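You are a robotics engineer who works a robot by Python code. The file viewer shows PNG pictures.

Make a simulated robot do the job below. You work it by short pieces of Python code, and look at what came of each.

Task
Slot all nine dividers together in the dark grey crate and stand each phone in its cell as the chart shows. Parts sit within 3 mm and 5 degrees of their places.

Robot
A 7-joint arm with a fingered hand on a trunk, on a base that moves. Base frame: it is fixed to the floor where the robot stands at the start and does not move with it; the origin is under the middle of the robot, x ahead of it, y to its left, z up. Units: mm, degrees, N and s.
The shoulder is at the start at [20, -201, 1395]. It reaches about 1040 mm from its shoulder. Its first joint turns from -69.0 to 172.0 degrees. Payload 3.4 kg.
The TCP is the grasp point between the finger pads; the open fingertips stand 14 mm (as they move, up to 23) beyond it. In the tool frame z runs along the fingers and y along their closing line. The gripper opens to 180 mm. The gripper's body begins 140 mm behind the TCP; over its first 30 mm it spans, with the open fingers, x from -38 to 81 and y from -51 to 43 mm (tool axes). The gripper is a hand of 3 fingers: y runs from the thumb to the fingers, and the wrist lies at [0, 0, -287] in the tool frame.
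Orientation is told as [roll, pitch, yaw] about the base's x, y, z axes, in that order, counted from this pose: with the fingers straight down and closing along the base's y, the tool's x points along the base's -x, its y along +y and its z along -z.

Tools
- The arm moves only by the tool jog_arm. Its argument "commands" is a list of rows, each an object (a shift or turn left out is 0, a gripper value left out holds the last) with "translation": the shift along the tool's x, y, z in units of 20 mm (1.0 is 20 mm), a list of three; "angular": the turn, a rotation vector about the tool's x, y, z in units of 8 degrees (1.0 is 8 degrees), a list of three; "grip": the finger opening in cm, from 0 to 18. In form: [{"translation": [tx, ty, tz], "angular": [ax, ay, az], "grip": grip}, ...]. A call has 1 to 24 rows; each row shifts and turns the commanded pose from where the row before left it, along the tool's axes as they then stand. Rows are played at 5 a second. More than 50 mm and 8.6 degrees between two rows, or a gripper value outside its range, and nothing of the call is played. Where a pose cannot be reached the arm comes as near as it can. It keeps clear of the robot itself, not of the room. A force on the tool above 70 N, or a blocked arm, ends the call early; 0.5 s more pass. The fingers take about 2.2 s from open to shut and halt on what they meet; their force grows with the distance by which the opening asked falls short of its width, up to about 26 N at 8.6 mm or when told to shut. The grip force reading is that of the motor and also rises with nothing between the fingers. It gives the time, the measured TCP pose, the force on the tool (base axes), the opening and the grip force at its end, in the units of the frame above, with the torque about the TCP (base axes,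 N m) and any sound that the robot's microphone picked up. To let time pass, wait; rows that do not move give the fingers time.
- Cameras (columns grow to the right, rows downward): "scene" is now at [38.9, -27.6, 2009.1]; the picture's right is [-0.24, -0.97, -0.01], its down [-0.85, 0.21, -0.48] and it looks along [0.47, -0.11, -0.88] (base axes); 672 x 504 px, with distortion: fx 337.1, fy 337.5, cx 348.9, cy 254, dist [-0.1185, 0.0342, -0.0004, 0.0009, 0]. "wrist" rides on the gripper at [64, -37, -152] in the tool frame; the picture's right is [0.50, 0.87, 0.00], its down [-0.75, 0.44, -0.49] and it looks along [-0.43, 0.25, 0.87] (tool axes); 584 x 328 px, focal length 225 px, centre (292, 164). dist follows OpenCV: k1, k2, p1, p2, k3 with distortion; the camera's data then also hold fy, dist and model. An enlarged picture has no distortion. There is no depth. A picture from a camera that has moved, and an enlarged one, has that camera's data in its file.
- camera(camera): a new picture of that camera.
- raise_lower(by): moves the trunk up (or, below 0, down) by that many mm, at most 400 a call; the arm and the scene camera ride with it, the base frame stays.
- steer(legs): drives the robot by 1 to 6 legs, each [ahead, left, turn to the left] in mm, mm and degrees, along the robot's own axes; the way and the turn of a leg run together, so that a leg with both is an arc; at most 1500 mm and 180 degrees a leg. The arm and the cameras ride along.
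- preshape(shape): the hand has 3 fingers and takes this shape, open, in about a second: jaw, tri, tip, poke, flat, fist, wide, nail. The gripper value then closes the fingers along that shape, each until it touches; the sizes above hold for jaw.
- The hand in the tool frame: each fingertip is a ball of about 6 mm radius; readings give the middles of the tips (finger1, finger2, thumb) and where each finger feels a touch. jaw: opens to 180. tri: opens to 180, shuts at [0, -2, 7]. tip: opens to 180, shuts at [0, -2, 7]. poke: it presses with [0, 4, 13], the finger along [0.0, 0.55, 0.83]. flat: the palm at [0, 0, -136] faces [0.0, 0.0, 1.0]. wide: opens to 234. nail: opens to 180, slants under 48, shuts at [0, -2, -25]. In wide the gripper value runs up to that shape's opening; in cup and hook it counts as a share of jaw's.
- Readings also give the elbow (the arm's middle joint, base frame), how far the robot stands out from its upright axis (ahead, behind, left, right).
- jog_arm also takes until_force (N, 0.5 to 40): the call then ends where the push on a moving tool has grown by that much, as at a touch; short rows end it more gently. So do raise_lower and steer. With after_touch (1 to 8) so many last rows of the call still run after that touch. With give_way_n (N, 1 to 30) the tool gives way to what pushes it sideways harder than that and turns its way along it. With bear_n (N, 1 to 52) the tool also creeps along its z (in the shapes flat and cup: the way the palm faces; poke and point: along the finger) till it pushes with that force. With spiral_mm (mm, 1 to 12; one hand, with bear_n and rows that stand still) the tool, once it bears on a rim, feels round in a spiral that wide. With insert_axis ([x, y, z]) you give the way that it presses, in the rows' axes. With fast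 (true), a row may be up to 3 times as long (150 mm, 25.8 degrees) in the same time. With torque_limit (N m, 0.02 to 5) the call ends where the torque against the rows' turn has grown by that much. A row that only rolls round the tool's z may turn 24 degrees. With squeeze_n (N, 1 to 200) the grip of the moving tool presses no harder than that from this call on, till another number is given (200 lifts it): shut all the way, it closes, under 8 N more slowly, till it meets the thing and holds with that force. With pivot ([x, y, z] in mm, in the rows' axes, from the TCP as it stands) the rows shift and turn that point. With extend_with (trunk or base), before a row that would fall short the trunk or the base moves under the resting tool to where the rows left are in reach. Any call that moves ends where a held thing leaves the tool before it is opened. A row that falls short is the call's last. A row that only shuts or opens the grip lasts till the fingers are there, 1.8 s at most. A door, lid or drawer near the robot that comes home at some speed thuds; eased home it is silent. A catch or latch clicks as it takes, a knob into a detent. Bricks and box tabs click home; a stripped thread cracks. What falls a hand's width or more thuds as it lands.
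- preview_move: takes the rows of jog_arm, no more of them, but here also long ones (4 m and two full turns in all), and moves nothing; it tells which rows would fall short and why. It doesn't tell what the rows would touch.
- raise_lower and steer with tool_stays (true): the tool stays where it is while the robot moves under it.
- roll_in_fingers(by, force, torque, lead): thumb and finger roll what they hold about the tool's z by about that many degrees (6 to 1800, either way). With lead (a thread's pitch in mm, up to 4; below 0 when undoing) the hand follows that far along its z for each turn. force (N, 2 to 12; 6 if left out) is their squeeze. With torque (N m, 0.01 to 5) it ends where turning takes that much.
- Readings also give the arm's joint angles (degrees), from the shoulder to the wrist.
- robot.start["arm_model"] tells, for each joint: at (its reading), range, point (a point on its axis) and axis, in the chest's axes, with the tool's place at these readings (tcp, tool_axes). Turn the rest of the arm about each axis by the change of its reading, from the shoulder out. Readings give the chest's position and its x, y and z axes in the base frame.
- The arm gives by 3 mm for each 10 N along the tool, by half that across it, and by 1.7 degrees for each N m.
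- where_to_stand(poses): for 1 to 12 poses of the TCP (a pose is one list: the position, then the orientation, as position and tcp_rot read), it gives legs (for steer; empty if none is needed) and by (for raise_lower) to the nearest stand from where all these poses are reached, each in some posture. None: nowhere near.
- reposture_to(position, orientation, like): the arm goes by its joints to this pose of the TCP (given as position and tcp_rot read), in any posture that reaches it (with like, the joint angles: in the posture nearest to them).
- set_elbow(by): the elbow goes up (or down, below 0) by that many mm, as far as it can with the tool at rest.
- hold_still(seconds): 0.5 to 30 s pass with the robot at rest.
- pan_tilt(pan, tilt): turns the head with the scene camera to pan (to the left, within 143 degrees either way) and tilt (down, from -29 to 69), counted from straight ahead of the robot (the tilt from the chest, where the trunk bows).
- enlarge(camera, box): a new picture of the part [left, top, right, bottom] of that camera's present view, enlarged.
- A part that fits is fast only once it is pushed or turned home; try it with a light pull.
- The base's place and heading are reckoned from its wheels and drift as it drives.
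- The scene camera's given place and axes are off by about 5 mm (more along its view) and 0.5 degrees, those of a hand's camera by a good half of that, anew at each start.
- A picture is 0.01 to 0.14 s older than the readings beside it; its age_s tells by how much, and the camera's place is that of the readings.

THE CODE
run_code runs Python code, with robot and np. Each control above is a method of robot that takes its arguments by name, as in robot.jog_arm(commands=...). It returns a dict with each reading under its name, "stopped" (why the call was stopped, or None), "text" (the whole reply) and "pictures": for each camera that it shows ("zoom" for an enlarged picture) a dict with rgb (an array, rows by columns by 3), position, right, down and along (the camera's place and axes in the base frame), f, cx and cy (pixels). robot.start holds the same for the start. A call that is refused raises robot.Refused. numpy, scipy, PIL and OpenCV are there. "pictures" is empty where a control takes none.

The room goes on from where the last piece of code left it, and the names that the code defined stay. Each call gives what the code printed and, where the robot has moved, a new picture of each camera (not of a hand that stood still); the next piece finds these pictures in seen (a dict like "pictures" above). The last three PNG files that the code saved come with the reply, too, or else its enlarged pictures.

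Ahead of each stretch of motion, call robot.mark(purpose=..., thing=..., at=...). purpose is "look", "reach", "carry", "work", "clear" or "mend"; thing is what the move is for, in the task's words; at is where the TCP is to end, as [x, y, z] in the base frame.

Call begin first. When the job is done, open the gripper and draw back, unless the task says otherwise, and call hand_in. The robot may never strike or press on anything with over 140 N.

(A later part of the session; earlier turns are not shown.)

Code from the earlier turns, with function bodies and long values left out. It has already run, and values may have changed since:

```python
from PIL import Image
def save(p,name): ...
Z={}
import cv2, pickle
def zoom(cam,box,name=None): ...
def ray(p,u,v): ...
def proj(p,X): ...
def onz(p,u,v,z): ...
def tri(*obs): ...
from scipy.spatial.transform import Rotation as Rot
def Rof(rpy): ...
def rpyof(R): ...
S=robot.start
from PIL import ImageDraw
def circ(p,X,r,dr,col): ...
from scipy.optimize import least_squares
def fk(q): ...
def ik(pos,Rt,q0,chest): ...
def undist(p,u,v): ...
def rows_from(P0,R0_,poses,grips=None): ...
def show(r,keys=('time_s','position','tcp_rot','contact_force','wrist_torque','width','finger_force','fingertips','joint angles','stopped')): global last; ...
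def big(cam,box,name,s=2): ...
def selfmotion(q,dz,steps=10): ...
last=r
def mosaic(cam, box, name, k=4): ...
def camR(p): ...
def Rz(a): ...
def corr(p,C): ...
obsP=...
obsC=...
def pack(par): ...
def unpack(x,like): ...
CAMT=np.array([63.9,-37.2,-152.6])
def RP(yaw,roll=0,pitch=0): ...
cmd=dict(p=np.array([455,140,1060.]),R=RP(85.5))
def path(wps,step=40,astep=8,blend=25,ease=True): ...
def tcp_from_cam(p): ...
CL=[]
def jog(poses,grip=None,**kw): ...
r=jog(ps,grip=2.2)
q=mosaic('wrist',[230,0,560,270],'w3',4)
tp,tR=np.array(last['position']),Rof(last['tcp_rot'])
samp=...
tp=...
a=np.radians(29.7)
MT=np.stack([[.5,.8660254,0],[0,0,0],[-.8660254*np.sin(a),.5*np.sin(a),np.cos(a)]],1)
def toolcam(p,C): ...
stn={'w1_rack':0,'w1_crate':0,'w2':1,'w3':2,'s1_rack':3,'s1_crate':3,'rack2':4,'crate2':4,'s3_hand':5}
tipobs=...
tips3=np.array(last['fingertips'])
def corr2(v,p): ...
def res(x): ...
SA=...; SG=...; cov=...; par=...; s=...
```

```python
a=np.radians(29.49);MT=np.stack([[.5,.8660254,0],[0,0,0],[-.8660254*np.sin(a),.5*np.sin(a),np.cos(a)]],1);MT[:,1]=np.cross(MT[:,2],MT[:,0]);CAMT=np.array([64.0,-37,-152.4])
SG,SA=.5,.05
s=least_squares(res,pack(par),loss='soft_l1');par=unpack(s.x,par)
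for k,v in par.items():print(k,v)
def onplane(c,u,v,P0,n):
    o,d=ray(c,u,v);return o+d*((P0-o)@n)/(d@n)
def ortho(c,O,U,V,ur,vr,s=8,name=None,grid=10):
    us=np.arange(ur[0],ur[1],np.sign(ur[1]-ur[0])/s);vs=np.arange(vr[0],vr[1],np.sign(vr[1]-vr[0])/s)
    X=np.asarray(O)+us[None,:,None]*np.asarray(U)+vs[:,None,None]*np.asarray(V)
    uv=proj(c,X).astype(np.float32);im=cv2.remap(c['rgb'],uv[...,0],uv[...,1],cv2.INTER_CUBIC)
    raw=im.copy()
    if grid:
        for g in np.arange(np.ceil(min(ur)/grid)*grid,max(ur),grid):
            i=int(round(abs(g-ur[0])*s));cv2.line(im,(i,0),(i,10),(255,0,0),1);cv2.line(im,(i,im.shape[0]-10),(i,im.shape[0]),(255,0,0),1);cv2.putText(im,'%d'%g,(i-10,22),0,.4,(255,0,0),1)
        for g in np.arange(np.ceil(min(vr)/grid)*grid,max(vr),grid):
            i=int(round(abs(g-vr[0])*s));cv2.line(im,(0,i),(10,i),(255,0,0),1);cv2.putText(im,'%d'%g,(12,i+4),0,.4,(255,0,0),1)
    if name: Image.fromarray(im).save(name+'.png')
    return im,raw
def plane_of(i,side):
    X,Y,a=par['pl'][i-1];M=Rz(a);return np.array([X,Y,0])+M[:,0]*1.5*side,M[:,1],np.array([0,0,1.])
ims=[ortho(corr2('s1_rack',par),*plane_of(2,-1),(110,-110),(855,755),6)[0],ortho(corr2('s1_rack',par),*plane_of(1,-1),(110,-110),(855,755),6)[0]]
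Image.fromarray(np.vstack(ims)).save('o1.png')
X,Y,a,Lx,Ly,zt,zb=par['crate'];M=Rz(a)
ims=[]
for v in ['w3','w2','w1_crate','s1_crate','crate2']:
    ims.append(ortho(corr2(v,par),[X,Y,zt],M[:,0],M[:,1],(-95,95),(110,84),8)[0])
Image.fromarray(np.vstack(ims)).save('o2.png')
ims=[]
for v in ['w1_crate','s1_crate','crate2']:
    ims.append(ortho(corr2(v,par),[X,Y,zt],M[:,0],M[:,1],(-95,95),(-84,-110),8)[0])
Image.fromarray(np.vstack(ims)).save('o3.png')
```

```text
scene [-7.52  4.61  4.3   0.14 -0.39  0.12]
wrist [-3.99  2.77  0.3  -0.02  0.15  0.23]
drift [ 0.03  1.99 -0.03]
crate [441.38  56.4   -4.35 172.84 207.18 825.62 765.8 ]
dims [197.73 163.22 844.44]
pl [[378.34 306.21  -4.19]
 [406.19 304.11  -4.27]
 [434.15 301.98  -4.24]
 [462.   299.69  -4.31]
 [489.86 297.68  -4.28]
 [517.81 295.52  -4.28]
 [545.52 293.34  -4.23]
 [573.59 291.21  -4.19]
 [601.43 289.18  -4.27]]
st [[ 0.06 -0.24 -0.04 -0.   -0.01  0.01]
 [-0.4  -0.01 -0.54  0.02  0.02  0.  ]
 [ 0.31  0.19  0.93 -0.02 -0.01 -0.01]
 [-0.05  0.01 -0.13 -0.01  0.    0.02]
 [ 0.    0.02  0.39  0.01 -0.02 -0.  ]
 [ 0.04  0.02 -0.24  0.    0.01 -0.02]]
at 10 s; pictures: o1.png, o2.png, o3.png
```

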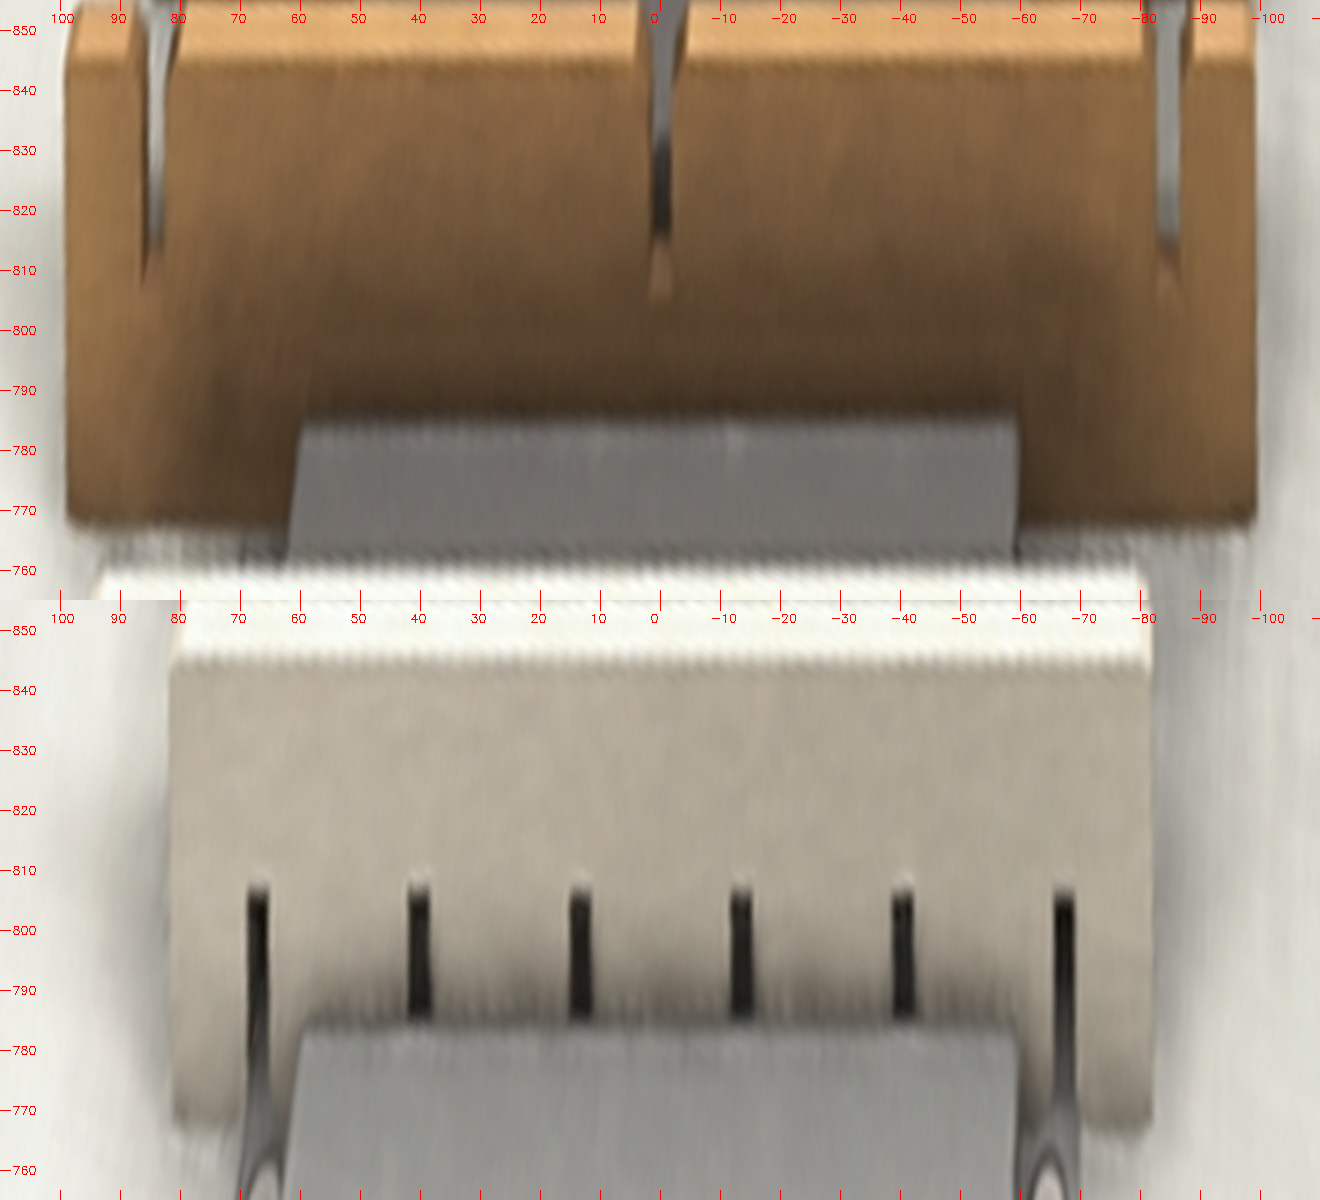

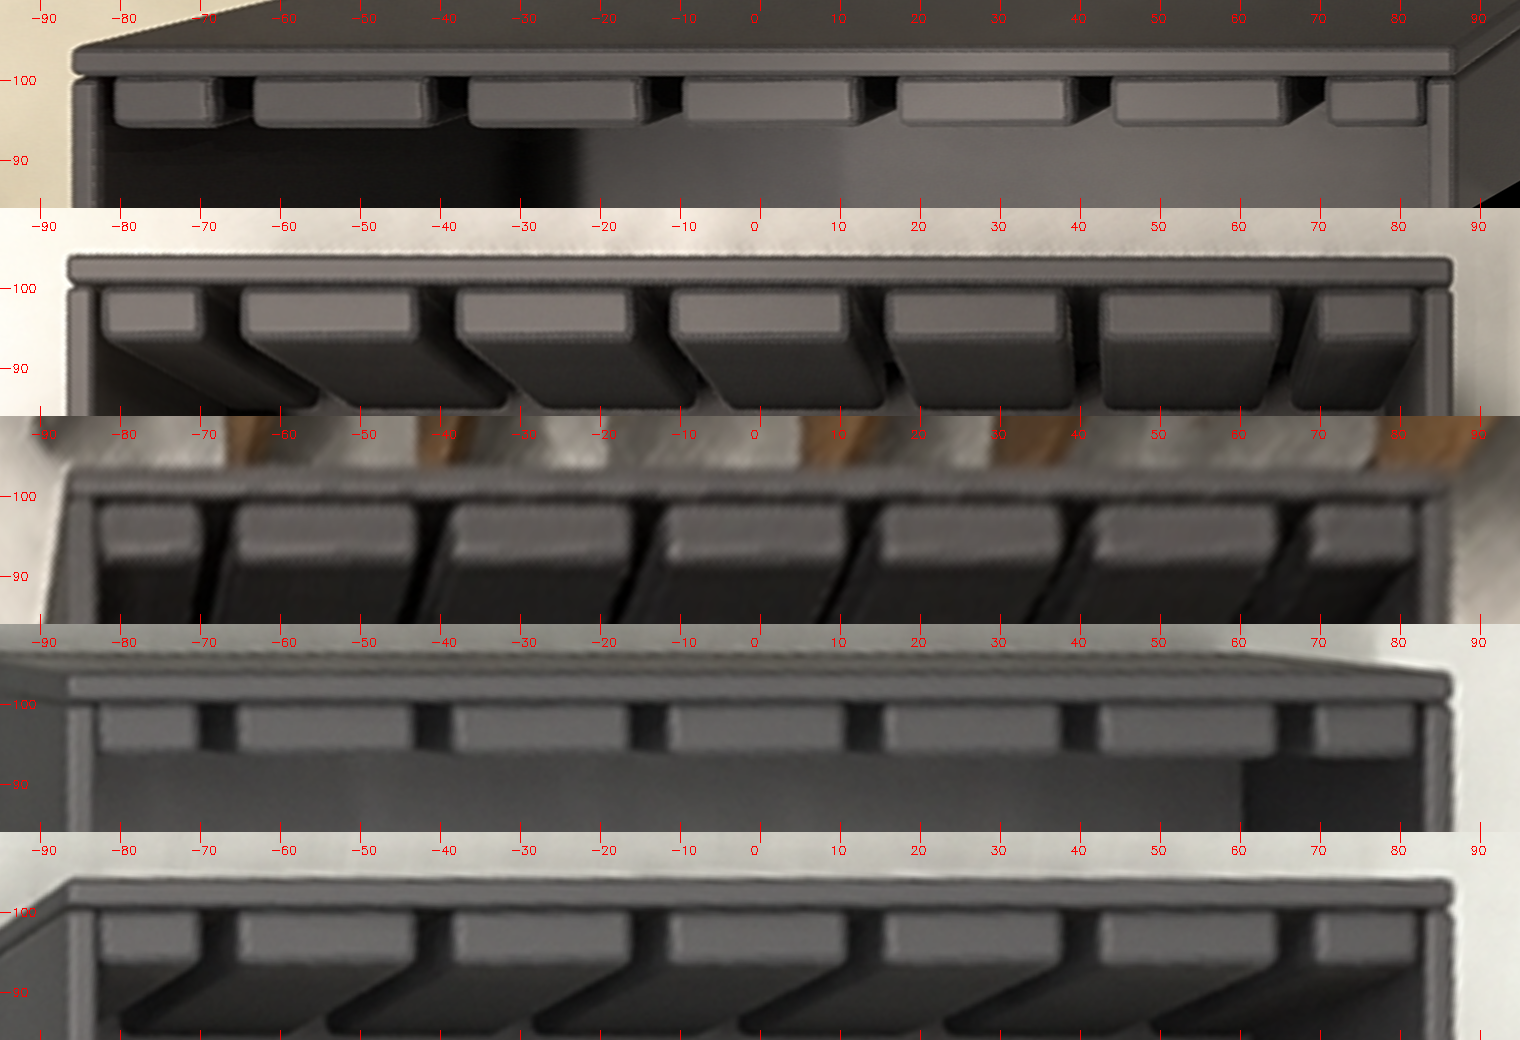

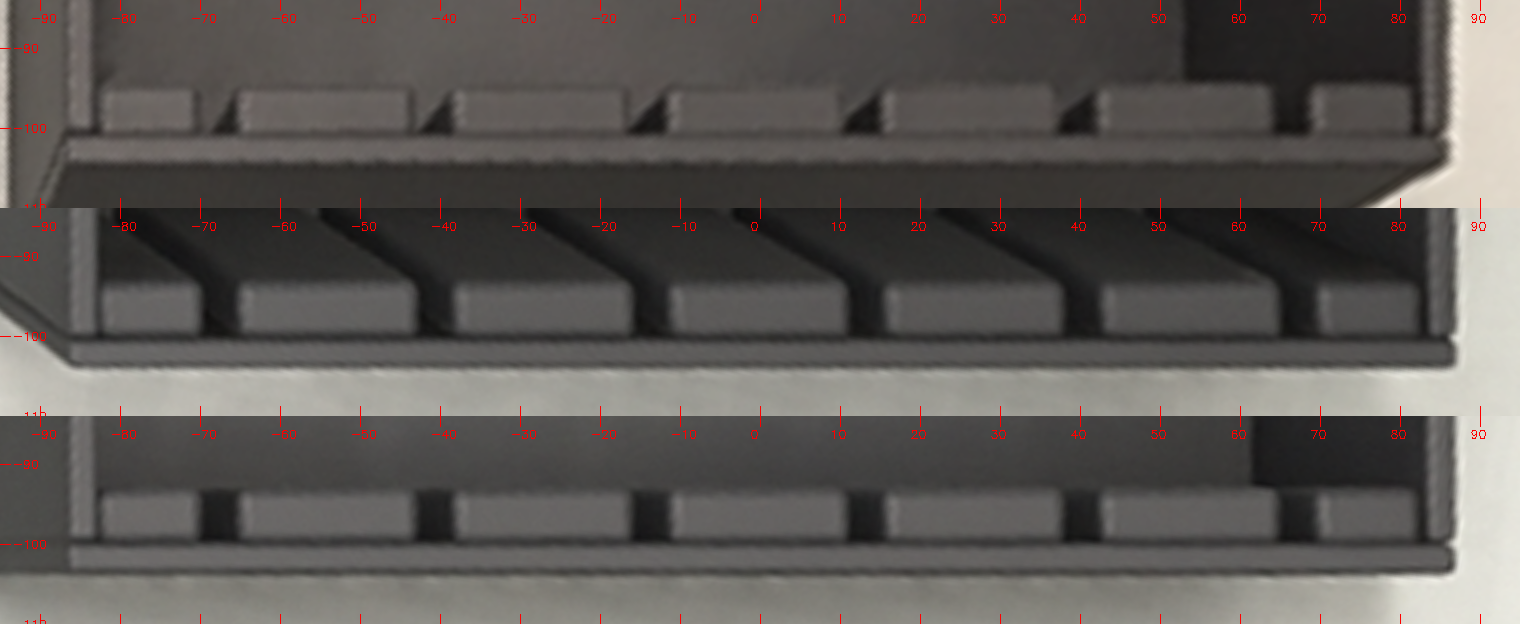

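```python
def here():
    w=robot.camera(camera='wrist')['pictures']['wrist'];return tcp_from_cam(w)
def jog(poses,grip=None,quiet=False,**kw):
    global cur
    grips=grip if isinstance(grip,(list,tuple)) else [grip]*len(poses)
    for i in range(0,len(poses),24):
        ps=poses[i:i+24]
        r=robot.jog_arm(commands=rows_from(cmd['p'],cmd['R'],ps,grips[i:i+24]),**kw)
        cmd['p'],cmd['R']=np.array(ps[-1][0],float),ps[-1][1]
        show(r,('time_s','position','tcp_rot','contact_force','wrist_torque','width','finger_force','fingertips','stopped'))
        if r['stopped']: break
    cur=here();CL.append((cmd['p'].copy(),cmd['R'].copy(),np.array(r['position']),np.array(r['tcp_rot']),cur[0],cur[1]))
    print('  cmd',cmd['p'],rpyof(cmd['R']),' camTCP',cur[0],rpyof(cur[1]))
    return r
cur=here()
def rebase():
    cmd['p'],cmd['R']=cur[0].copy(),cur[1].copy()
def line(p,Rt,step):
    p=np.array(p,float);n=max(1,int(np.ceil(np.linalg.norm(p-cmd['p'])/step)))
    a=Rot.from_matrix(cmd['R'].T@Rt).as_rotvec()
    return [(cmd['p']+(p-cmd['p'])*k/n,cmd['R']@Rot.from_rotvec(a*k/n).as_matrix()) for k in range(1,n+1)]
print(cur[0],rpyof(cur[1]))
rebase()
robot.mark(purpose='reach',thing='brown divider',at=[597.4,271.2,842])
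Rg=RP(85.73)
r=jog([([597.4,271.2,885],Rg),([597.4,271.2,868],Rg),([597.4,271.2,858],Rg),([597.4,271.2,850],Rg),([597.4,271.2,842],Rg)],until_force=3)
big('wrist',[215,50,395,220],'w4');print(r['text'])
```

```text
[598.82 271.68 899.04] [ 0.05  0.08 85.55]
{'time_s': 12.9, 'position': [598.0, 272.8, 844.2], 'tcp_rot': [0.1, 0.1, 85.9], 'contact_force': [-0.2, 0.0, -0.3], 'wrist_torque': [0.02, 0.03, -0.01], 'width': 22.4, 'finger_force': 0.1, 'fingertips': [[14.7, 9.4, 7.3], [-15.4, 7.8, 7.3], [0.3, -18.1, 6.3]], 'stopped': None}
  >> ["joints allow a turn about the tool's z of: [130.0, -220.0]"]
  cmd [597.4 271.2 842. ] [ 0.    0.   85.73]  camTCP [597.91 273.42 843.46] [ 0.09  0.09 85.98]
time_s: 12.9
position: [598.0, 272.8, 844.2]
tcp_rot: [0.1, 0.1, 85.9]
contact_force: [-0.2, 0.0, -0.3]
wrist_torque: [0.02, 0.03, -0.01]
width: 22.4
finger_force: 0.1
shape: jaw
fingertips: [[14.7, 9.4, 7.3], [-15.4, 7.8, 7.3], [0.3, -18.1, 6.3]]
joint angles: [59.7, 10.8, -73.2, 53.4, -120.3, 80.3, 45.0]
elbow: [353.0, 17.3, 1207.1]
joints allow a turn about the tool's z of: [130.0, -220.0]
trunk travel left (down, up): [-500.0, 42.0]
robot x, y, heading: [2.4, 258.3, 0.1]
stands out: [693.0, 279.0, 271.0, 329.0]
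chest position: [4.6, 257.8, 1394.8]
chest axes: [[1.0, 0.0036, -0.0046], [-0.0036, 1.0, 0.0024], [0.0046, -0.0024, 1.0]]
head pan, tilt: [-13.6, 61.3]
at 13 s; pictures: scene, wrist, w4.png
```

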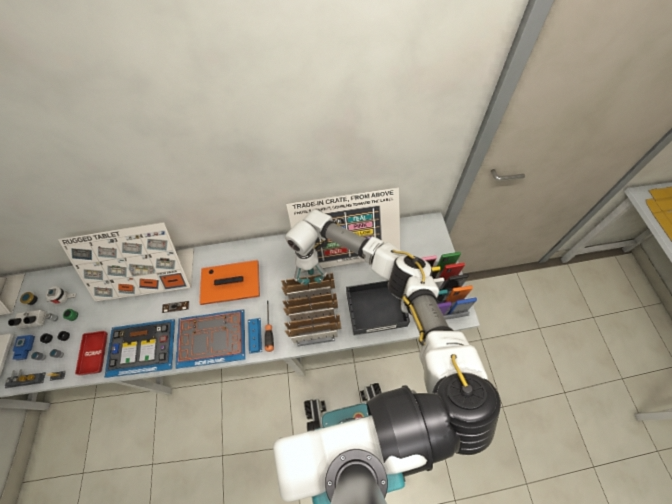

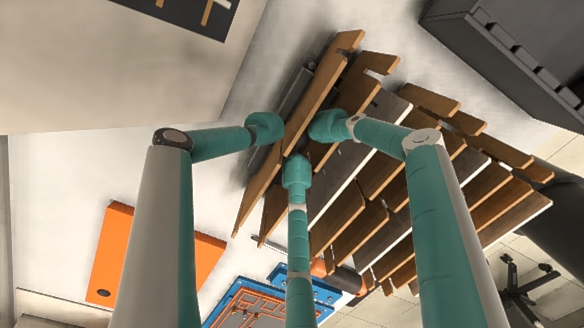

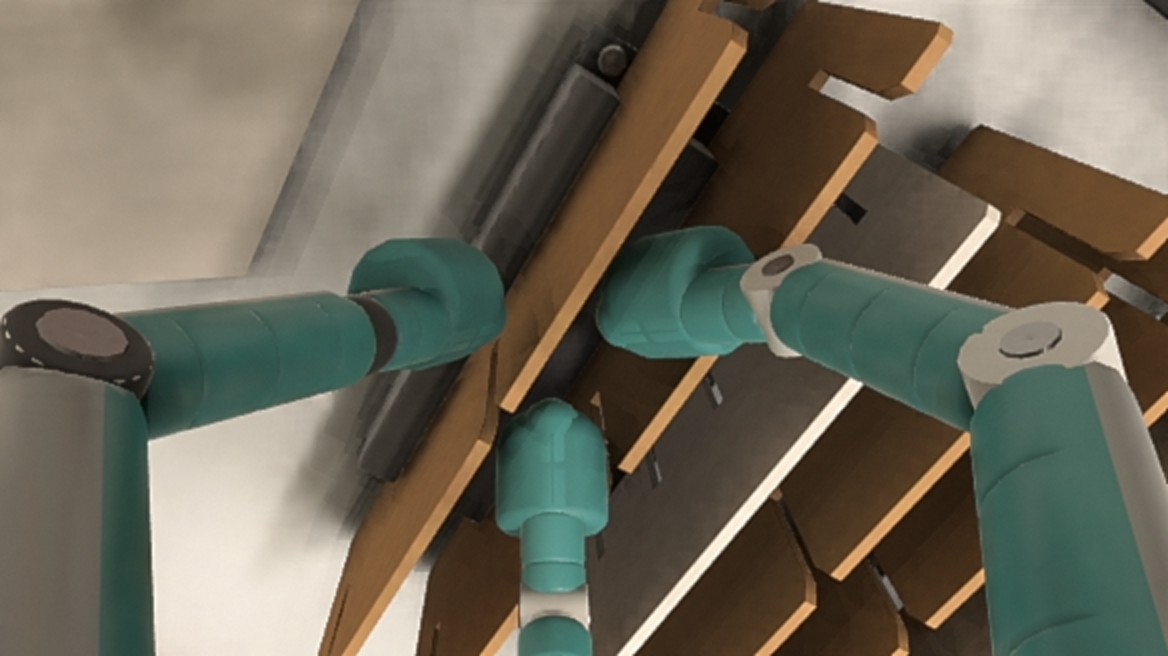

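```python
cmd['p']=np.array([597.3,272.5,843.0]);cmd['R']=RP(85.88,-0.05,-0.08)
Rg=RP(85.73)
r=jog([([597.0,270.5,841.5],Rg)]*2,grip=[None,0.0],squeeze_n=15)
print(r['text'])
big('wrist',[215,50,395,220],'w4');
```

```text
{'time_s': 14.6, 'position': [597.0, 272.2, 842.0], 'tcp_rot': [0.1, 0.1, 85.9], 'contact_force': [0.1, -0.5, 0.3], 'wrist_torque': [0.02, -0.01, 0.01], 'width': 1.3, 'finger_force': 14.9, 'fingertips': [[4.3, 2.9, 6.6], [-4.2, 3.4, 7.3], [-0.7, -7.0, 6.9]], 'stopped': None}
  >> ['touch: [-, -, [-0.1, -3.0, 7.1]]', "joints allow a turn about the tool's z of: [130.0, -220.0]"]
  cmd [597.  270.5 841.5] [ 0.    0.   85.73]  camTCP [596.12 272.47 842.31] [ 0.09  0.05 85.91]
time_s: 14.6
position: [597.0, 272.2, 842.0]
tcp_rot: [0.1, 0.1, 85.9]
contact_force: [0.1, -0.5, 0.3]
wrist_torque: [0.02, -0.01, 0.01]
width: 1.3
finger_force: 14.9
shape: jaw
fingertips: [[4.3, 2.9, 6.6], [-4.2, 3.4, 7.3], [-0.7, -7.0, 6.9]]
touch: [-, -, [-0.1, -3.0, 7.1]]
joint angles: [59.6, 11.0, -73.2, 53.6, -120.3, 80.2, 45.1]
elbow: [356.4, 20.2, 1208.0]
joints allow a turn about the tool's z of: [130.0, -220.0]
trunk travel left (down, up): [-500.0, 42.0]
robot x, y, heading: [2.4, 258.3, 0.1]
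stands out: [692.0, 279.0, 271.0, 331.0]
chest position: [4.7, 257.8, 1394.8]
chest axes: [[1.0, 0.0036, -0.0046], [-0.0035, 1.0, 0.0024], [0.0046, -0.0024, 1.0]]
head pan, tilt: [-13.6, 61.3]
at 15 s; pictures: scene, wrist, w4.png
```

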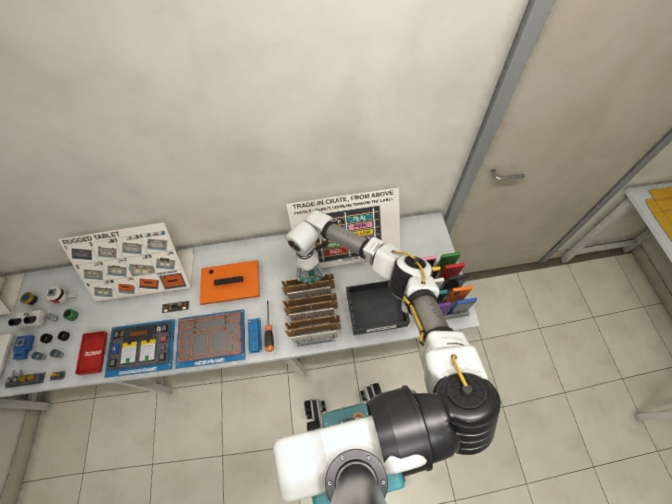

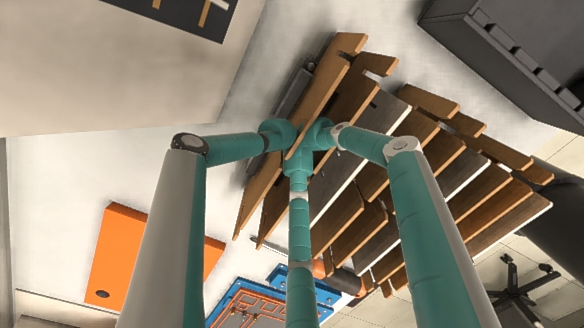

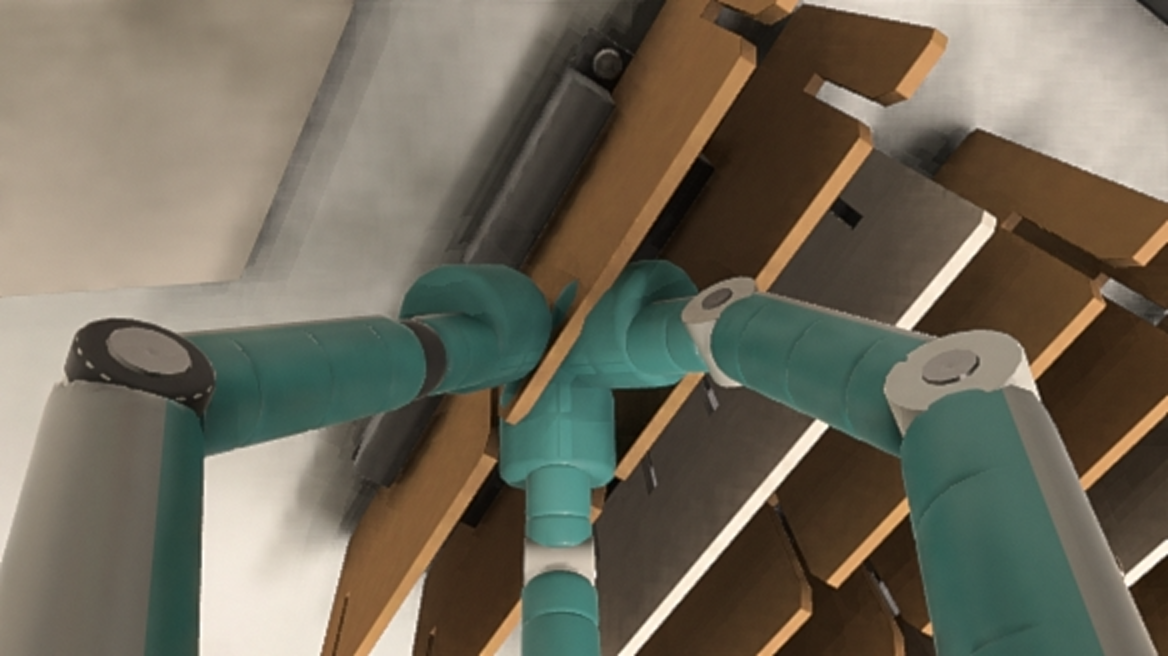

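```python
robot.mark(purpose='carry',thing='brown divider',at=[597,270.5,930])
r=jog([([597.0,270.5,z],Rg) for z in (846,854,866,880)])
big('scene',[275,235,345,300],'s5_hand')
q=mosaic('wrist',[225,5,385,260],'w5',4);
```

```text
{'time_s': 16.0, 'position': [597.5, 271.8, 880.7], 'tcp_rot': [0.0, 0.0, 85.9], 'contact_force': [-0.8, 0.1, -1.1], 'wrist_torque': [0.02, -0.01, 0.02], 'width': 1.3, 'finger_force': 15.2, 'fingertips': [[4.3, 2.9, 6.6], [-4.2, 3.4, 7.3], [-0.7, -7.0, 6.9]], 'stopped': None}
  >> ['touch: [-, -, [-0.1, -3.6, 5.9]]', "joints allow a turn about the tool's z of: [130.0, -220.0]"]
  cmd [597.  270.5 880. ] [ 0.    0.   85.73]  camTCP [596.14 271.98 880.15] [-0.04  0.11 85.92]
at 16 s; pictures: scene, wrist, s5_hand.png, w5.png
```

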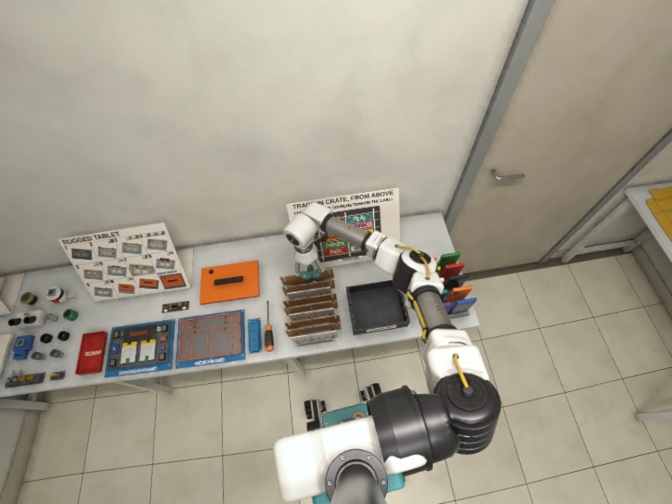

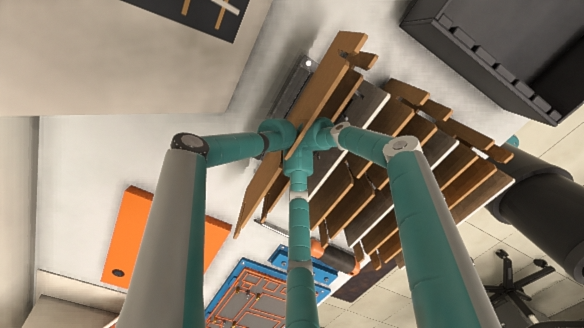

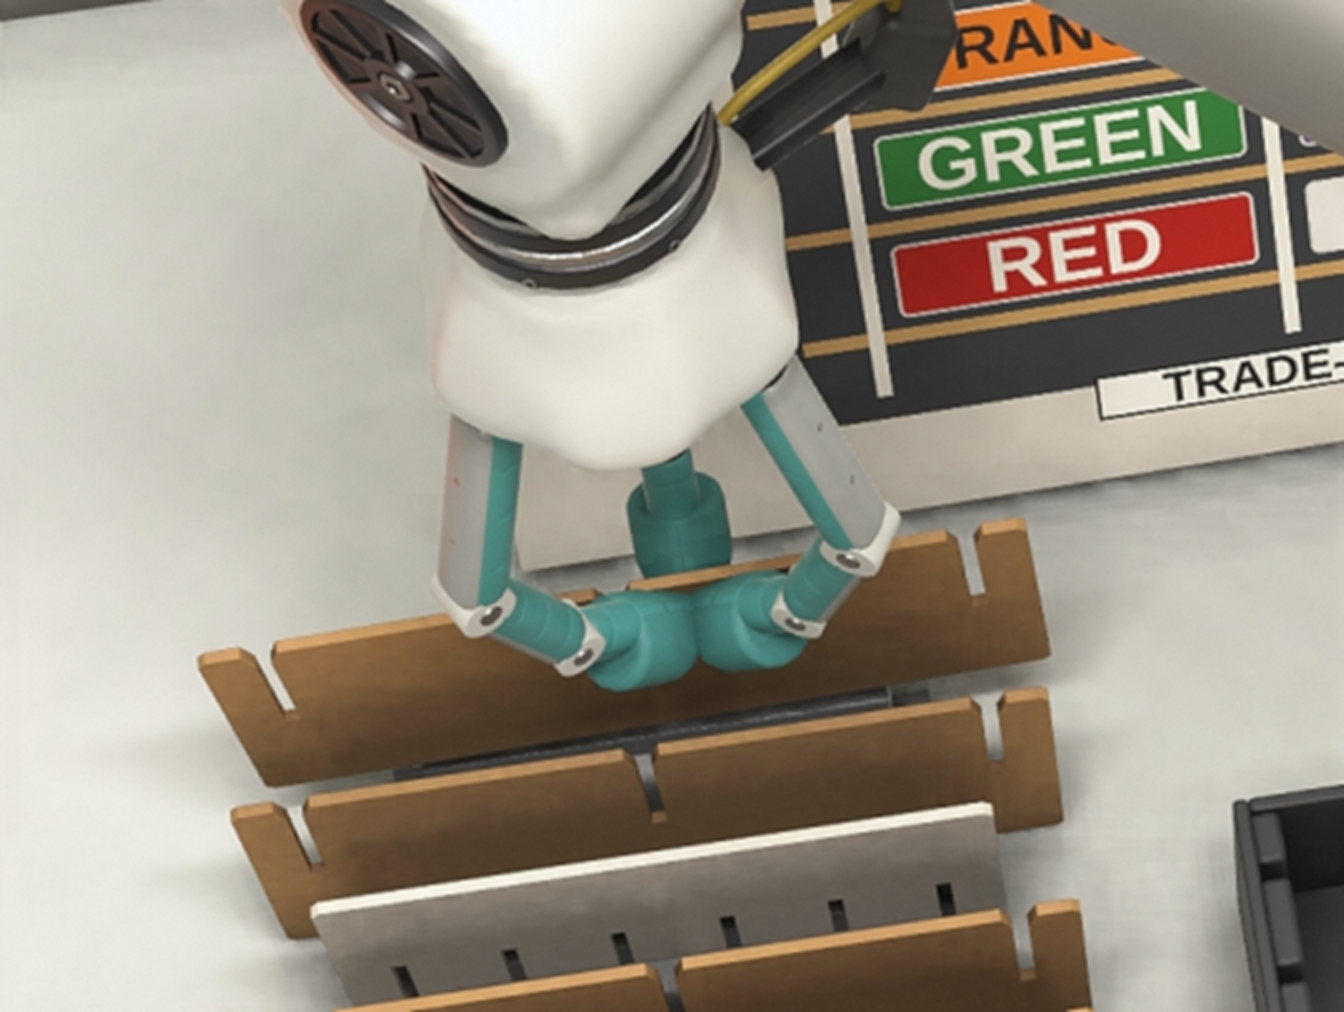

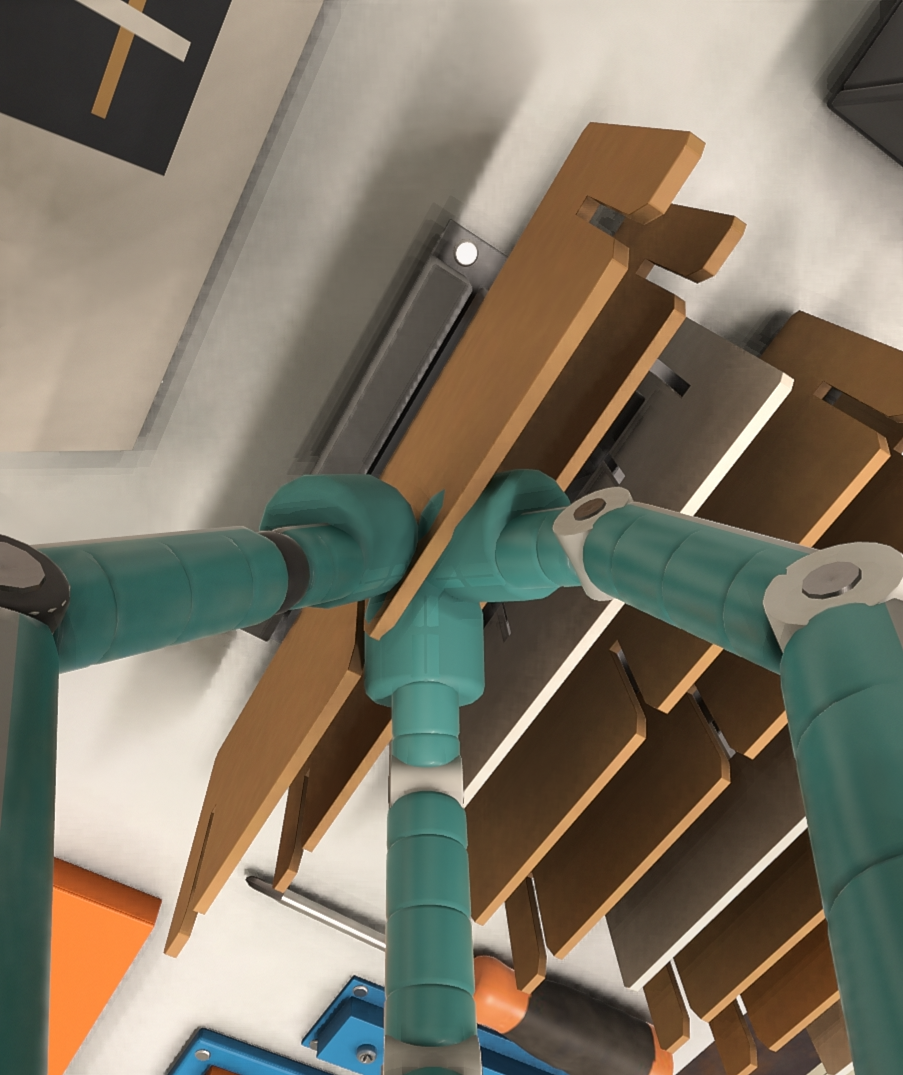

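```python
src=r'''
from scipy.ndimage import map_coordinates, gaussian_filter1d
def prep(p):
    if '_g' not in p:
        f=p['rgb'].astype(np.float32);p['_g']=cv2.GaussianBlur(np.sqrt(f+4)*16,(0,0),0.7)
        hsv=cv2.cvtColor(p['rgb'],cv2.COLOR_RGB2HSV)
        m=((hsv[...,0]>76)&(hsv[...,0]<92)&(hsv[...,1]>70)&(hsv[...,2]>25)).astype(np.uint8)
        m=cv2.morphologyEx(m,cv2.MORPH_OPEN,np.ones((3,3),np.uint8))
        p['_m']=cv2.dilate(m,np.ones((13,13),np.uint8))>0
    return p
def box_edges(lo,hi,which='all'):
    E=[];lo=np.array(lo,float);hi=np.array(hi,float)
    for ax in range(3):
        o=[a for a in range(3) if a!=ax]
        for s0 in(-1,1):
            for s1 in(-1,1):
                if which=='top' and not(ax!=2 and s1==1): continue
                A=lo.copy();B=lo.copy();B[ax]=hi[ax]
                for k,s in zip(o,(s0,s1)): A[k]=B[k]=hi[k] if s>0 else lo[k]
                n0=np.zeros(3);n0[o[0]]=s0;n1=np.zeros(3);n1[o[1]]=s1
                E.append((A,B,n0,n1))
    return E
ex_,ey_,ez_=np.eye(3)
def plate_model(kind,L,H,T,pitch):
    # origin: middle of the top face; x normal, y along, z up
    E=[];h=T/2
    if kind=='b': tops=[(-L/2+2,-88.5),(-80,-4.2),(4.2,80),(88.5,L/2-2)];bots=[(-L/2+2,L/2-2)];sl=[(c,-8,-36) for c in(-84.3,0,84.3)]
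    else:
        cs=[pitch*(k-2.5) for k in range(6)];tops=[(-L/2+2,L/2-2)]
        b=[-L/2-2]+cs+[L/2+2];bots=[(b[k]+4.2,b[k+1]-4.2) for k in range(7)];sl=[(c,-H+8,-40) for c in cs]
    for s in(-1,1):
        for a,b in tops:E.append((np.array([s*h,a,0]),np.array([s*h,b,0]),s*ex_,ez_))
        for a,b in bots:E.append((np.array([s*h,a,-H]),np.array([s*h,b,-H]),s*ex_,-ez_))
        for e in(-1,1):
            E.append((np.array([s*h,e*L/2,-3]),np.array([s*h,e*L/2,-H+3]),s*ex_,e*ey_))
            for c,z0,z1 in sl:E.append((np.array([s*h,c+e*1.8,z0]),np.array([s*h,c+e*1.8,z1]),s*ex_,s*ex_))
    return E,[([-h,-L/2,-H],[h,L/2,0])]
def crate_model(Lx,Ly,Hc,tw,pitch,rdz,rin,rg):
    # origin: middle of the rim plane
    E=[];B=[];b=.25
    for s in(-1,1):
        E.append((np.array([s*(Lx/2-b),-Ly/2+5,-b]),np.array([s*(Lx/2-b),Ly/2-5,-b]),s*ex_,ez_))
        E.append((np.array([-Lx/2+2,s*(Ly/2-b),-b]),np.array([Lx/2-2,s*(Ly/2-b),-b]),s*ey_,ez_))
        E.append((np.array([s*(Lx/2-tw+b),-Ly/2+12,-b]),np.array([s*(Lx/2-tw+b),Ly/2-12,-b]),-s*ex_,ez_))
        E.append((np.array([-Lx/2+5,s*(Ly/2-tw+b),-b]),np.array([Lx/2-5,s*(Ly/2-tw+b),-b]),-s*ey_,ez_))
        E.append((np.array([s*Lx/2,-Ly/2+3,-Hc]),np.array([s*Lx/2,Ly/2-3,-Hc]),s*ex_,s*ex_))
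        E.append((np.array([-Lx/2+3,s*Ly/2,-Hc]),np.array([Lx/2-3,s*Ly/2,-Hc]),s*ey_,s*ey_))
        for e in(-1,1):E.append((np.array([s*(Lx/2-b),e*(Ly/2-b),-3]),np.array([s*(Lx/2-b),e*(Ly/2-b),-Hc+3]),s*ex_,e*ey_))
        cs=[pitch*(k-2.5) for k in range(6)]
        for c in cs:
            for e in(-1,1):E.append((np.array([c+e*rg/2,s*(rin+1),-rdz]),np.array([c+e*rg/2,s*(rin+4.5),-rdz]),ez_,ez_))
        for k in range(5):E.append((np.array([cs[k]+4,s*rin,-rdz]),np.array([cs[k+1]-4,s*rin,-rdz]),ez_,ez_))
        B.append(([min(s*Lx/2,s*(Lx/2-tw)),-Ly/2,-Hc],[max(s*Lx/2,s*(Lx/2-tw)),Ly/2,0]))
        B.append(([-Lx/2,min(s*Ly/2,s*(Ly/2-tw)),-Hc],[Lx/2,max(s*Ly/2,s*(Ly/2-tw)),0]))
    return E,B
def occluded(X,cam,objs,shr=.45):
    oc=np.zeros(len(X),bool)
    for (E,B),o,Rm in objs:
        a=(X-o)@Rm;d=(cam-o)@Rm-a;d[np.abs(d)<1e-9]=1e-9
        for lo,hi in B:
            t0=(np.array(lo)+shr-a)/d;t1=(np.array(hi)-shr-a)/d
            tn=np.minimum(t0,t1).max(1);tf=np.maximum(t0,t1).min(1)
            oc|=(tn<tf)&(tf>0.002)&(tn<1)
    return oc
def all_edges(objs):
    A=[];B=[];N0=[];N1=[];I=[]
    for i,((E,_),o,Rm) in enumerate(objs):
        if not len(E):continue
        e=np.array(E);A.append(e[:,0]@Rm.T+o);B.append(e[:,1]@Rm.T+o);N0.append(e[:,2]@Rm.T);N1.append(e[:,3]@Rm.T);I+=[i]*len(E)
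    return np.vstack(A),np.vstack(B),np.vstack(N0),np.vstack(N1),np.array(I)
def samples(p,c,objs,ds=2.5,use=None):
    A,B,N0,N1,I=all_edges(objs);ei=[];tt=[]
    for k in range(len(A)):
        if use is not None and I[k] not in use:continue
        v=c['position']-(A[k]+B[k])/2
        if v@N0[k]<=0 and v@N1[k]<=0:continue
        Lk=np.linalg.norm(B[k]-A[k]);n=max(3,int(Lk/ds)) if Lk<100 else int(40+(Lk-100)/ds/2)
        ei+=[k]*n;tt+=list((np.arange(n)+.5)/n)
    ei=np.array(ei);tt=np.array(tt);X=A[ei]+(B[ei]-A[ei])*tt[:,None]
    uv=proj(c,X);D=B[ei]-A[ei];D/=np.linalg.norm(D,axis=1)[:,None];tg=proj(c,X+D*.5)-uv;tl=np.linalg.norm(tg,axis=1);tg/=tl[:,None]
    h,w=p['rgb'].shape[:2];ok=(uv[:,0]>6)&(uv[:,0]<w-7)&(uv[:,1]>6)&(uv[:,1]<h-7)&((X-c['position'])@c['along']>20)&~occluded(X,c['position'],objs)
    iu=np.clip(uv,0,[w-1,h-1]).round().astype(int)
    if p.get('usemask',True):ok&=~p['_m'][iu[:,1],iu[:,0]]
    if p.get('hand') is not None: ok&=~p['hand'](uv)
    return ei[ok],tt[ok],uv[ok],tg[ok],I[ei[ok]]
def match(p,uv,tg,rng_,thr=3.):
    nr=np.stack([-tg[:,1],tg[:,0]],1);ss=np.arange(-rng_-1.5,rng_+1.51,.5);pr=0
    for a in(-2,-1,0,1,2):
        Q=(uv[:,None]+nr[:,None]*ss[None,:,None]+tg[:,None]*a).astype(np.float32)
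        pr=pr+cv2.remap(p['_g'],Q[...,0],Q[...,1],cv2.INTER_LINEAR,borderMode=cv2.BORDER_REPLICATE)/5
    g=np.linalg.norm(pr[:,2:]-pr[:,:-2],axis=2)/1.73;ss=ss[1:-1]
    pk=(g[:,1:-1]>=g[:,:-2])&(g[:,1:-1]>g[:,2:])&(g[:,1:-1]>thr)
    sc=np.where(pk,np.sqrt(g[:,1:-1])*np.exp(-.5*(ss[1:-1]/(rng_*.7))**2),0);j=sc.argmax(1)+1;i=np.arange(len(j))
    den=g[i,j-1]-2*g[i,j]+g[i,j+1];off=np.clip(.5*(g[i,j-1]-g[i,j+1])/np.where(den<-1e-6,den,-1e9),-1,1)
    return uv+nr*(ss[j]+.5*off)[:,None],nr,sc.max(1)>0,np.clip(g[i,j]/10,.3,1)
def edgefit(par0,views,camf,objf,prior,ranges=(8,5,3,2),use=None,sig=1.5,verbose=True):
    par=dict(par0)
    for rg in ranges:
        M={}
        for v in views:
            p=prep(Z[v]);c=camf(v,par);ei,tt,uv,tg,oi=samples(p,c,objf(v,par),use=use.get(v) if isinstance(use,dict) else use)
            if len(ei)==0: continue
            m,nr,ok,w=match(p,uv,tg,rg);M[v]=(ei[ok],tt[ok],m[ok],nr[ok],w[ok],len(ok),oi[ok])
        def rs(x):
            q=unpack(x,par);out=[];cache={}
            for v,(ei,tt,m,nr,w,_,_) in M.items():
                ob=objf(v,q)
                if id(ob) not in cache:cache[id(ob)]=(ob,all_edges(ob))
                A,B=cache[id(ob)][1][:2]
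                e=((proj(camf(v,q),A[ei]+(B[ei]-A[ei])*tt[:,None])-m)*nr).sum(1)
                k=max(.8,rg/4);out.append(w*np.sign(e)*k*np.sqrt(np.log1p((e/k)**2))/sig)
            return np.concatenate(out+[np.ravel(prior(q))])
        s=least_squares(rs,pack(par),method='lm',diff_step=None,max_nfev=8*len(pack(par))+20);par=unpack(s.x,par)
    if verbose:
        for v,(ei,tt,m,nr,w,n,oi) in M.items():
            A,B=all_edges(objf(v,par))[:2];e=((proj(camf(v,par),A[ei]+(B[ei]-A[ei])*tt[:,None])-m)*nr).sum(1)
            print(v,'n',n,'found',len(e),'inl',int((np.abs(e)<1.2).sum()),'med',np.median(np.abs(e)).round(2))
    sd=unpack(np.sqrt(np.diag(np.linalg.pinv(s.jac.T@s.jac))),par)
    return par,sd
def overlay(v,c,objs,name,crop=None,use=None):
    p=prep(Z[v]);im=p['rgb'].copy();ei,tt,uv,tg,oi=samples(p,c,objs,ds=2.,use=use)
    cols=[(255,0,0),(0,255,0),(0,200,255),(255,0,255),(255,255,0)]
    for (u,w),o in zip(uv,oi):cv2.circle(im,(int(round(u*16)),int(round(w*16))),20,cols[o%5],-1,cv2.LINE_AA,4)
    if crop:im=im[crop[1]:crop[3],crop[0]:crop[2]]
    Image.fromarray(im).save(name+'.png')
'''
open('ef.py','w').write(src);exec(src)
stn.update(w5=6,s5_hand=7,s2_crate=8,s2_rack=8)
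G=dict(scene=par['scene'],wrist=par['wrist'],drift=par['drift'],crate=np.array([441.4,56.4,825.6,-4.35]),cd=np.array([172.8,207.2,60,3.3,26.9,1.6,94,5.0]),pd=np.array([197.8,163.2,76.5,3.0]),pz=np.array([844.4]),pl=par['pl'].copy(),st=np.vstack([par['st'],np.zeros((3,6))]),held=np.array([598.3,289.2,882.5,0,0,-4.3]))
def Rxyz(a): return Rot.from_euler('xyz',a,degrees=True).as_matrix()
_oc={}
def objG(v,q):
    key=(id(q),v in('w5','s5_hand'))
    if key in _oc and _oc[key][0] is q: return _oc[key][1]
    if len(_oc)>4:_oc.clear()
    mb=plate_model('b',q['pd'][0],q['pd'][2],q['pd'][3],q['cd'][4]);mw=plate_model('w',q['pd'][1],q['pd'][2],q['pd'][3],q['cd'][4])
    ob=[(crate_model(*q['cd']),q['crate'][:3],Rz(q['crate'][3]))]
    for i in range(9): ob.append((mw if i in(0,3,6) else mb,np.r_[q['pl'][i,:2],q['pz']],Rz(q['pl'][i,2])))
    if key[1]: ob[9]=(mb,q['held'][:3],Rxyz(q['held'][3:]))
    c=q['pl'][4];ob.append((([],[([-14+28*k+3-112-14,-60,765],[-14+28*k-3-112+14,60,785]) for k in range(10)]),np.r_[c[:2],0],Rz(c[2])))
    _oc[key]=(q,ob);return ob
overlay('w5',corr2('w5',G),objG('w5',G),'ov1');overlay('w3',corr2('w3',G),objG('w3',G),'ov2')
```

```text
at 16 s; pictures: ov1.png, ov2.png
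```

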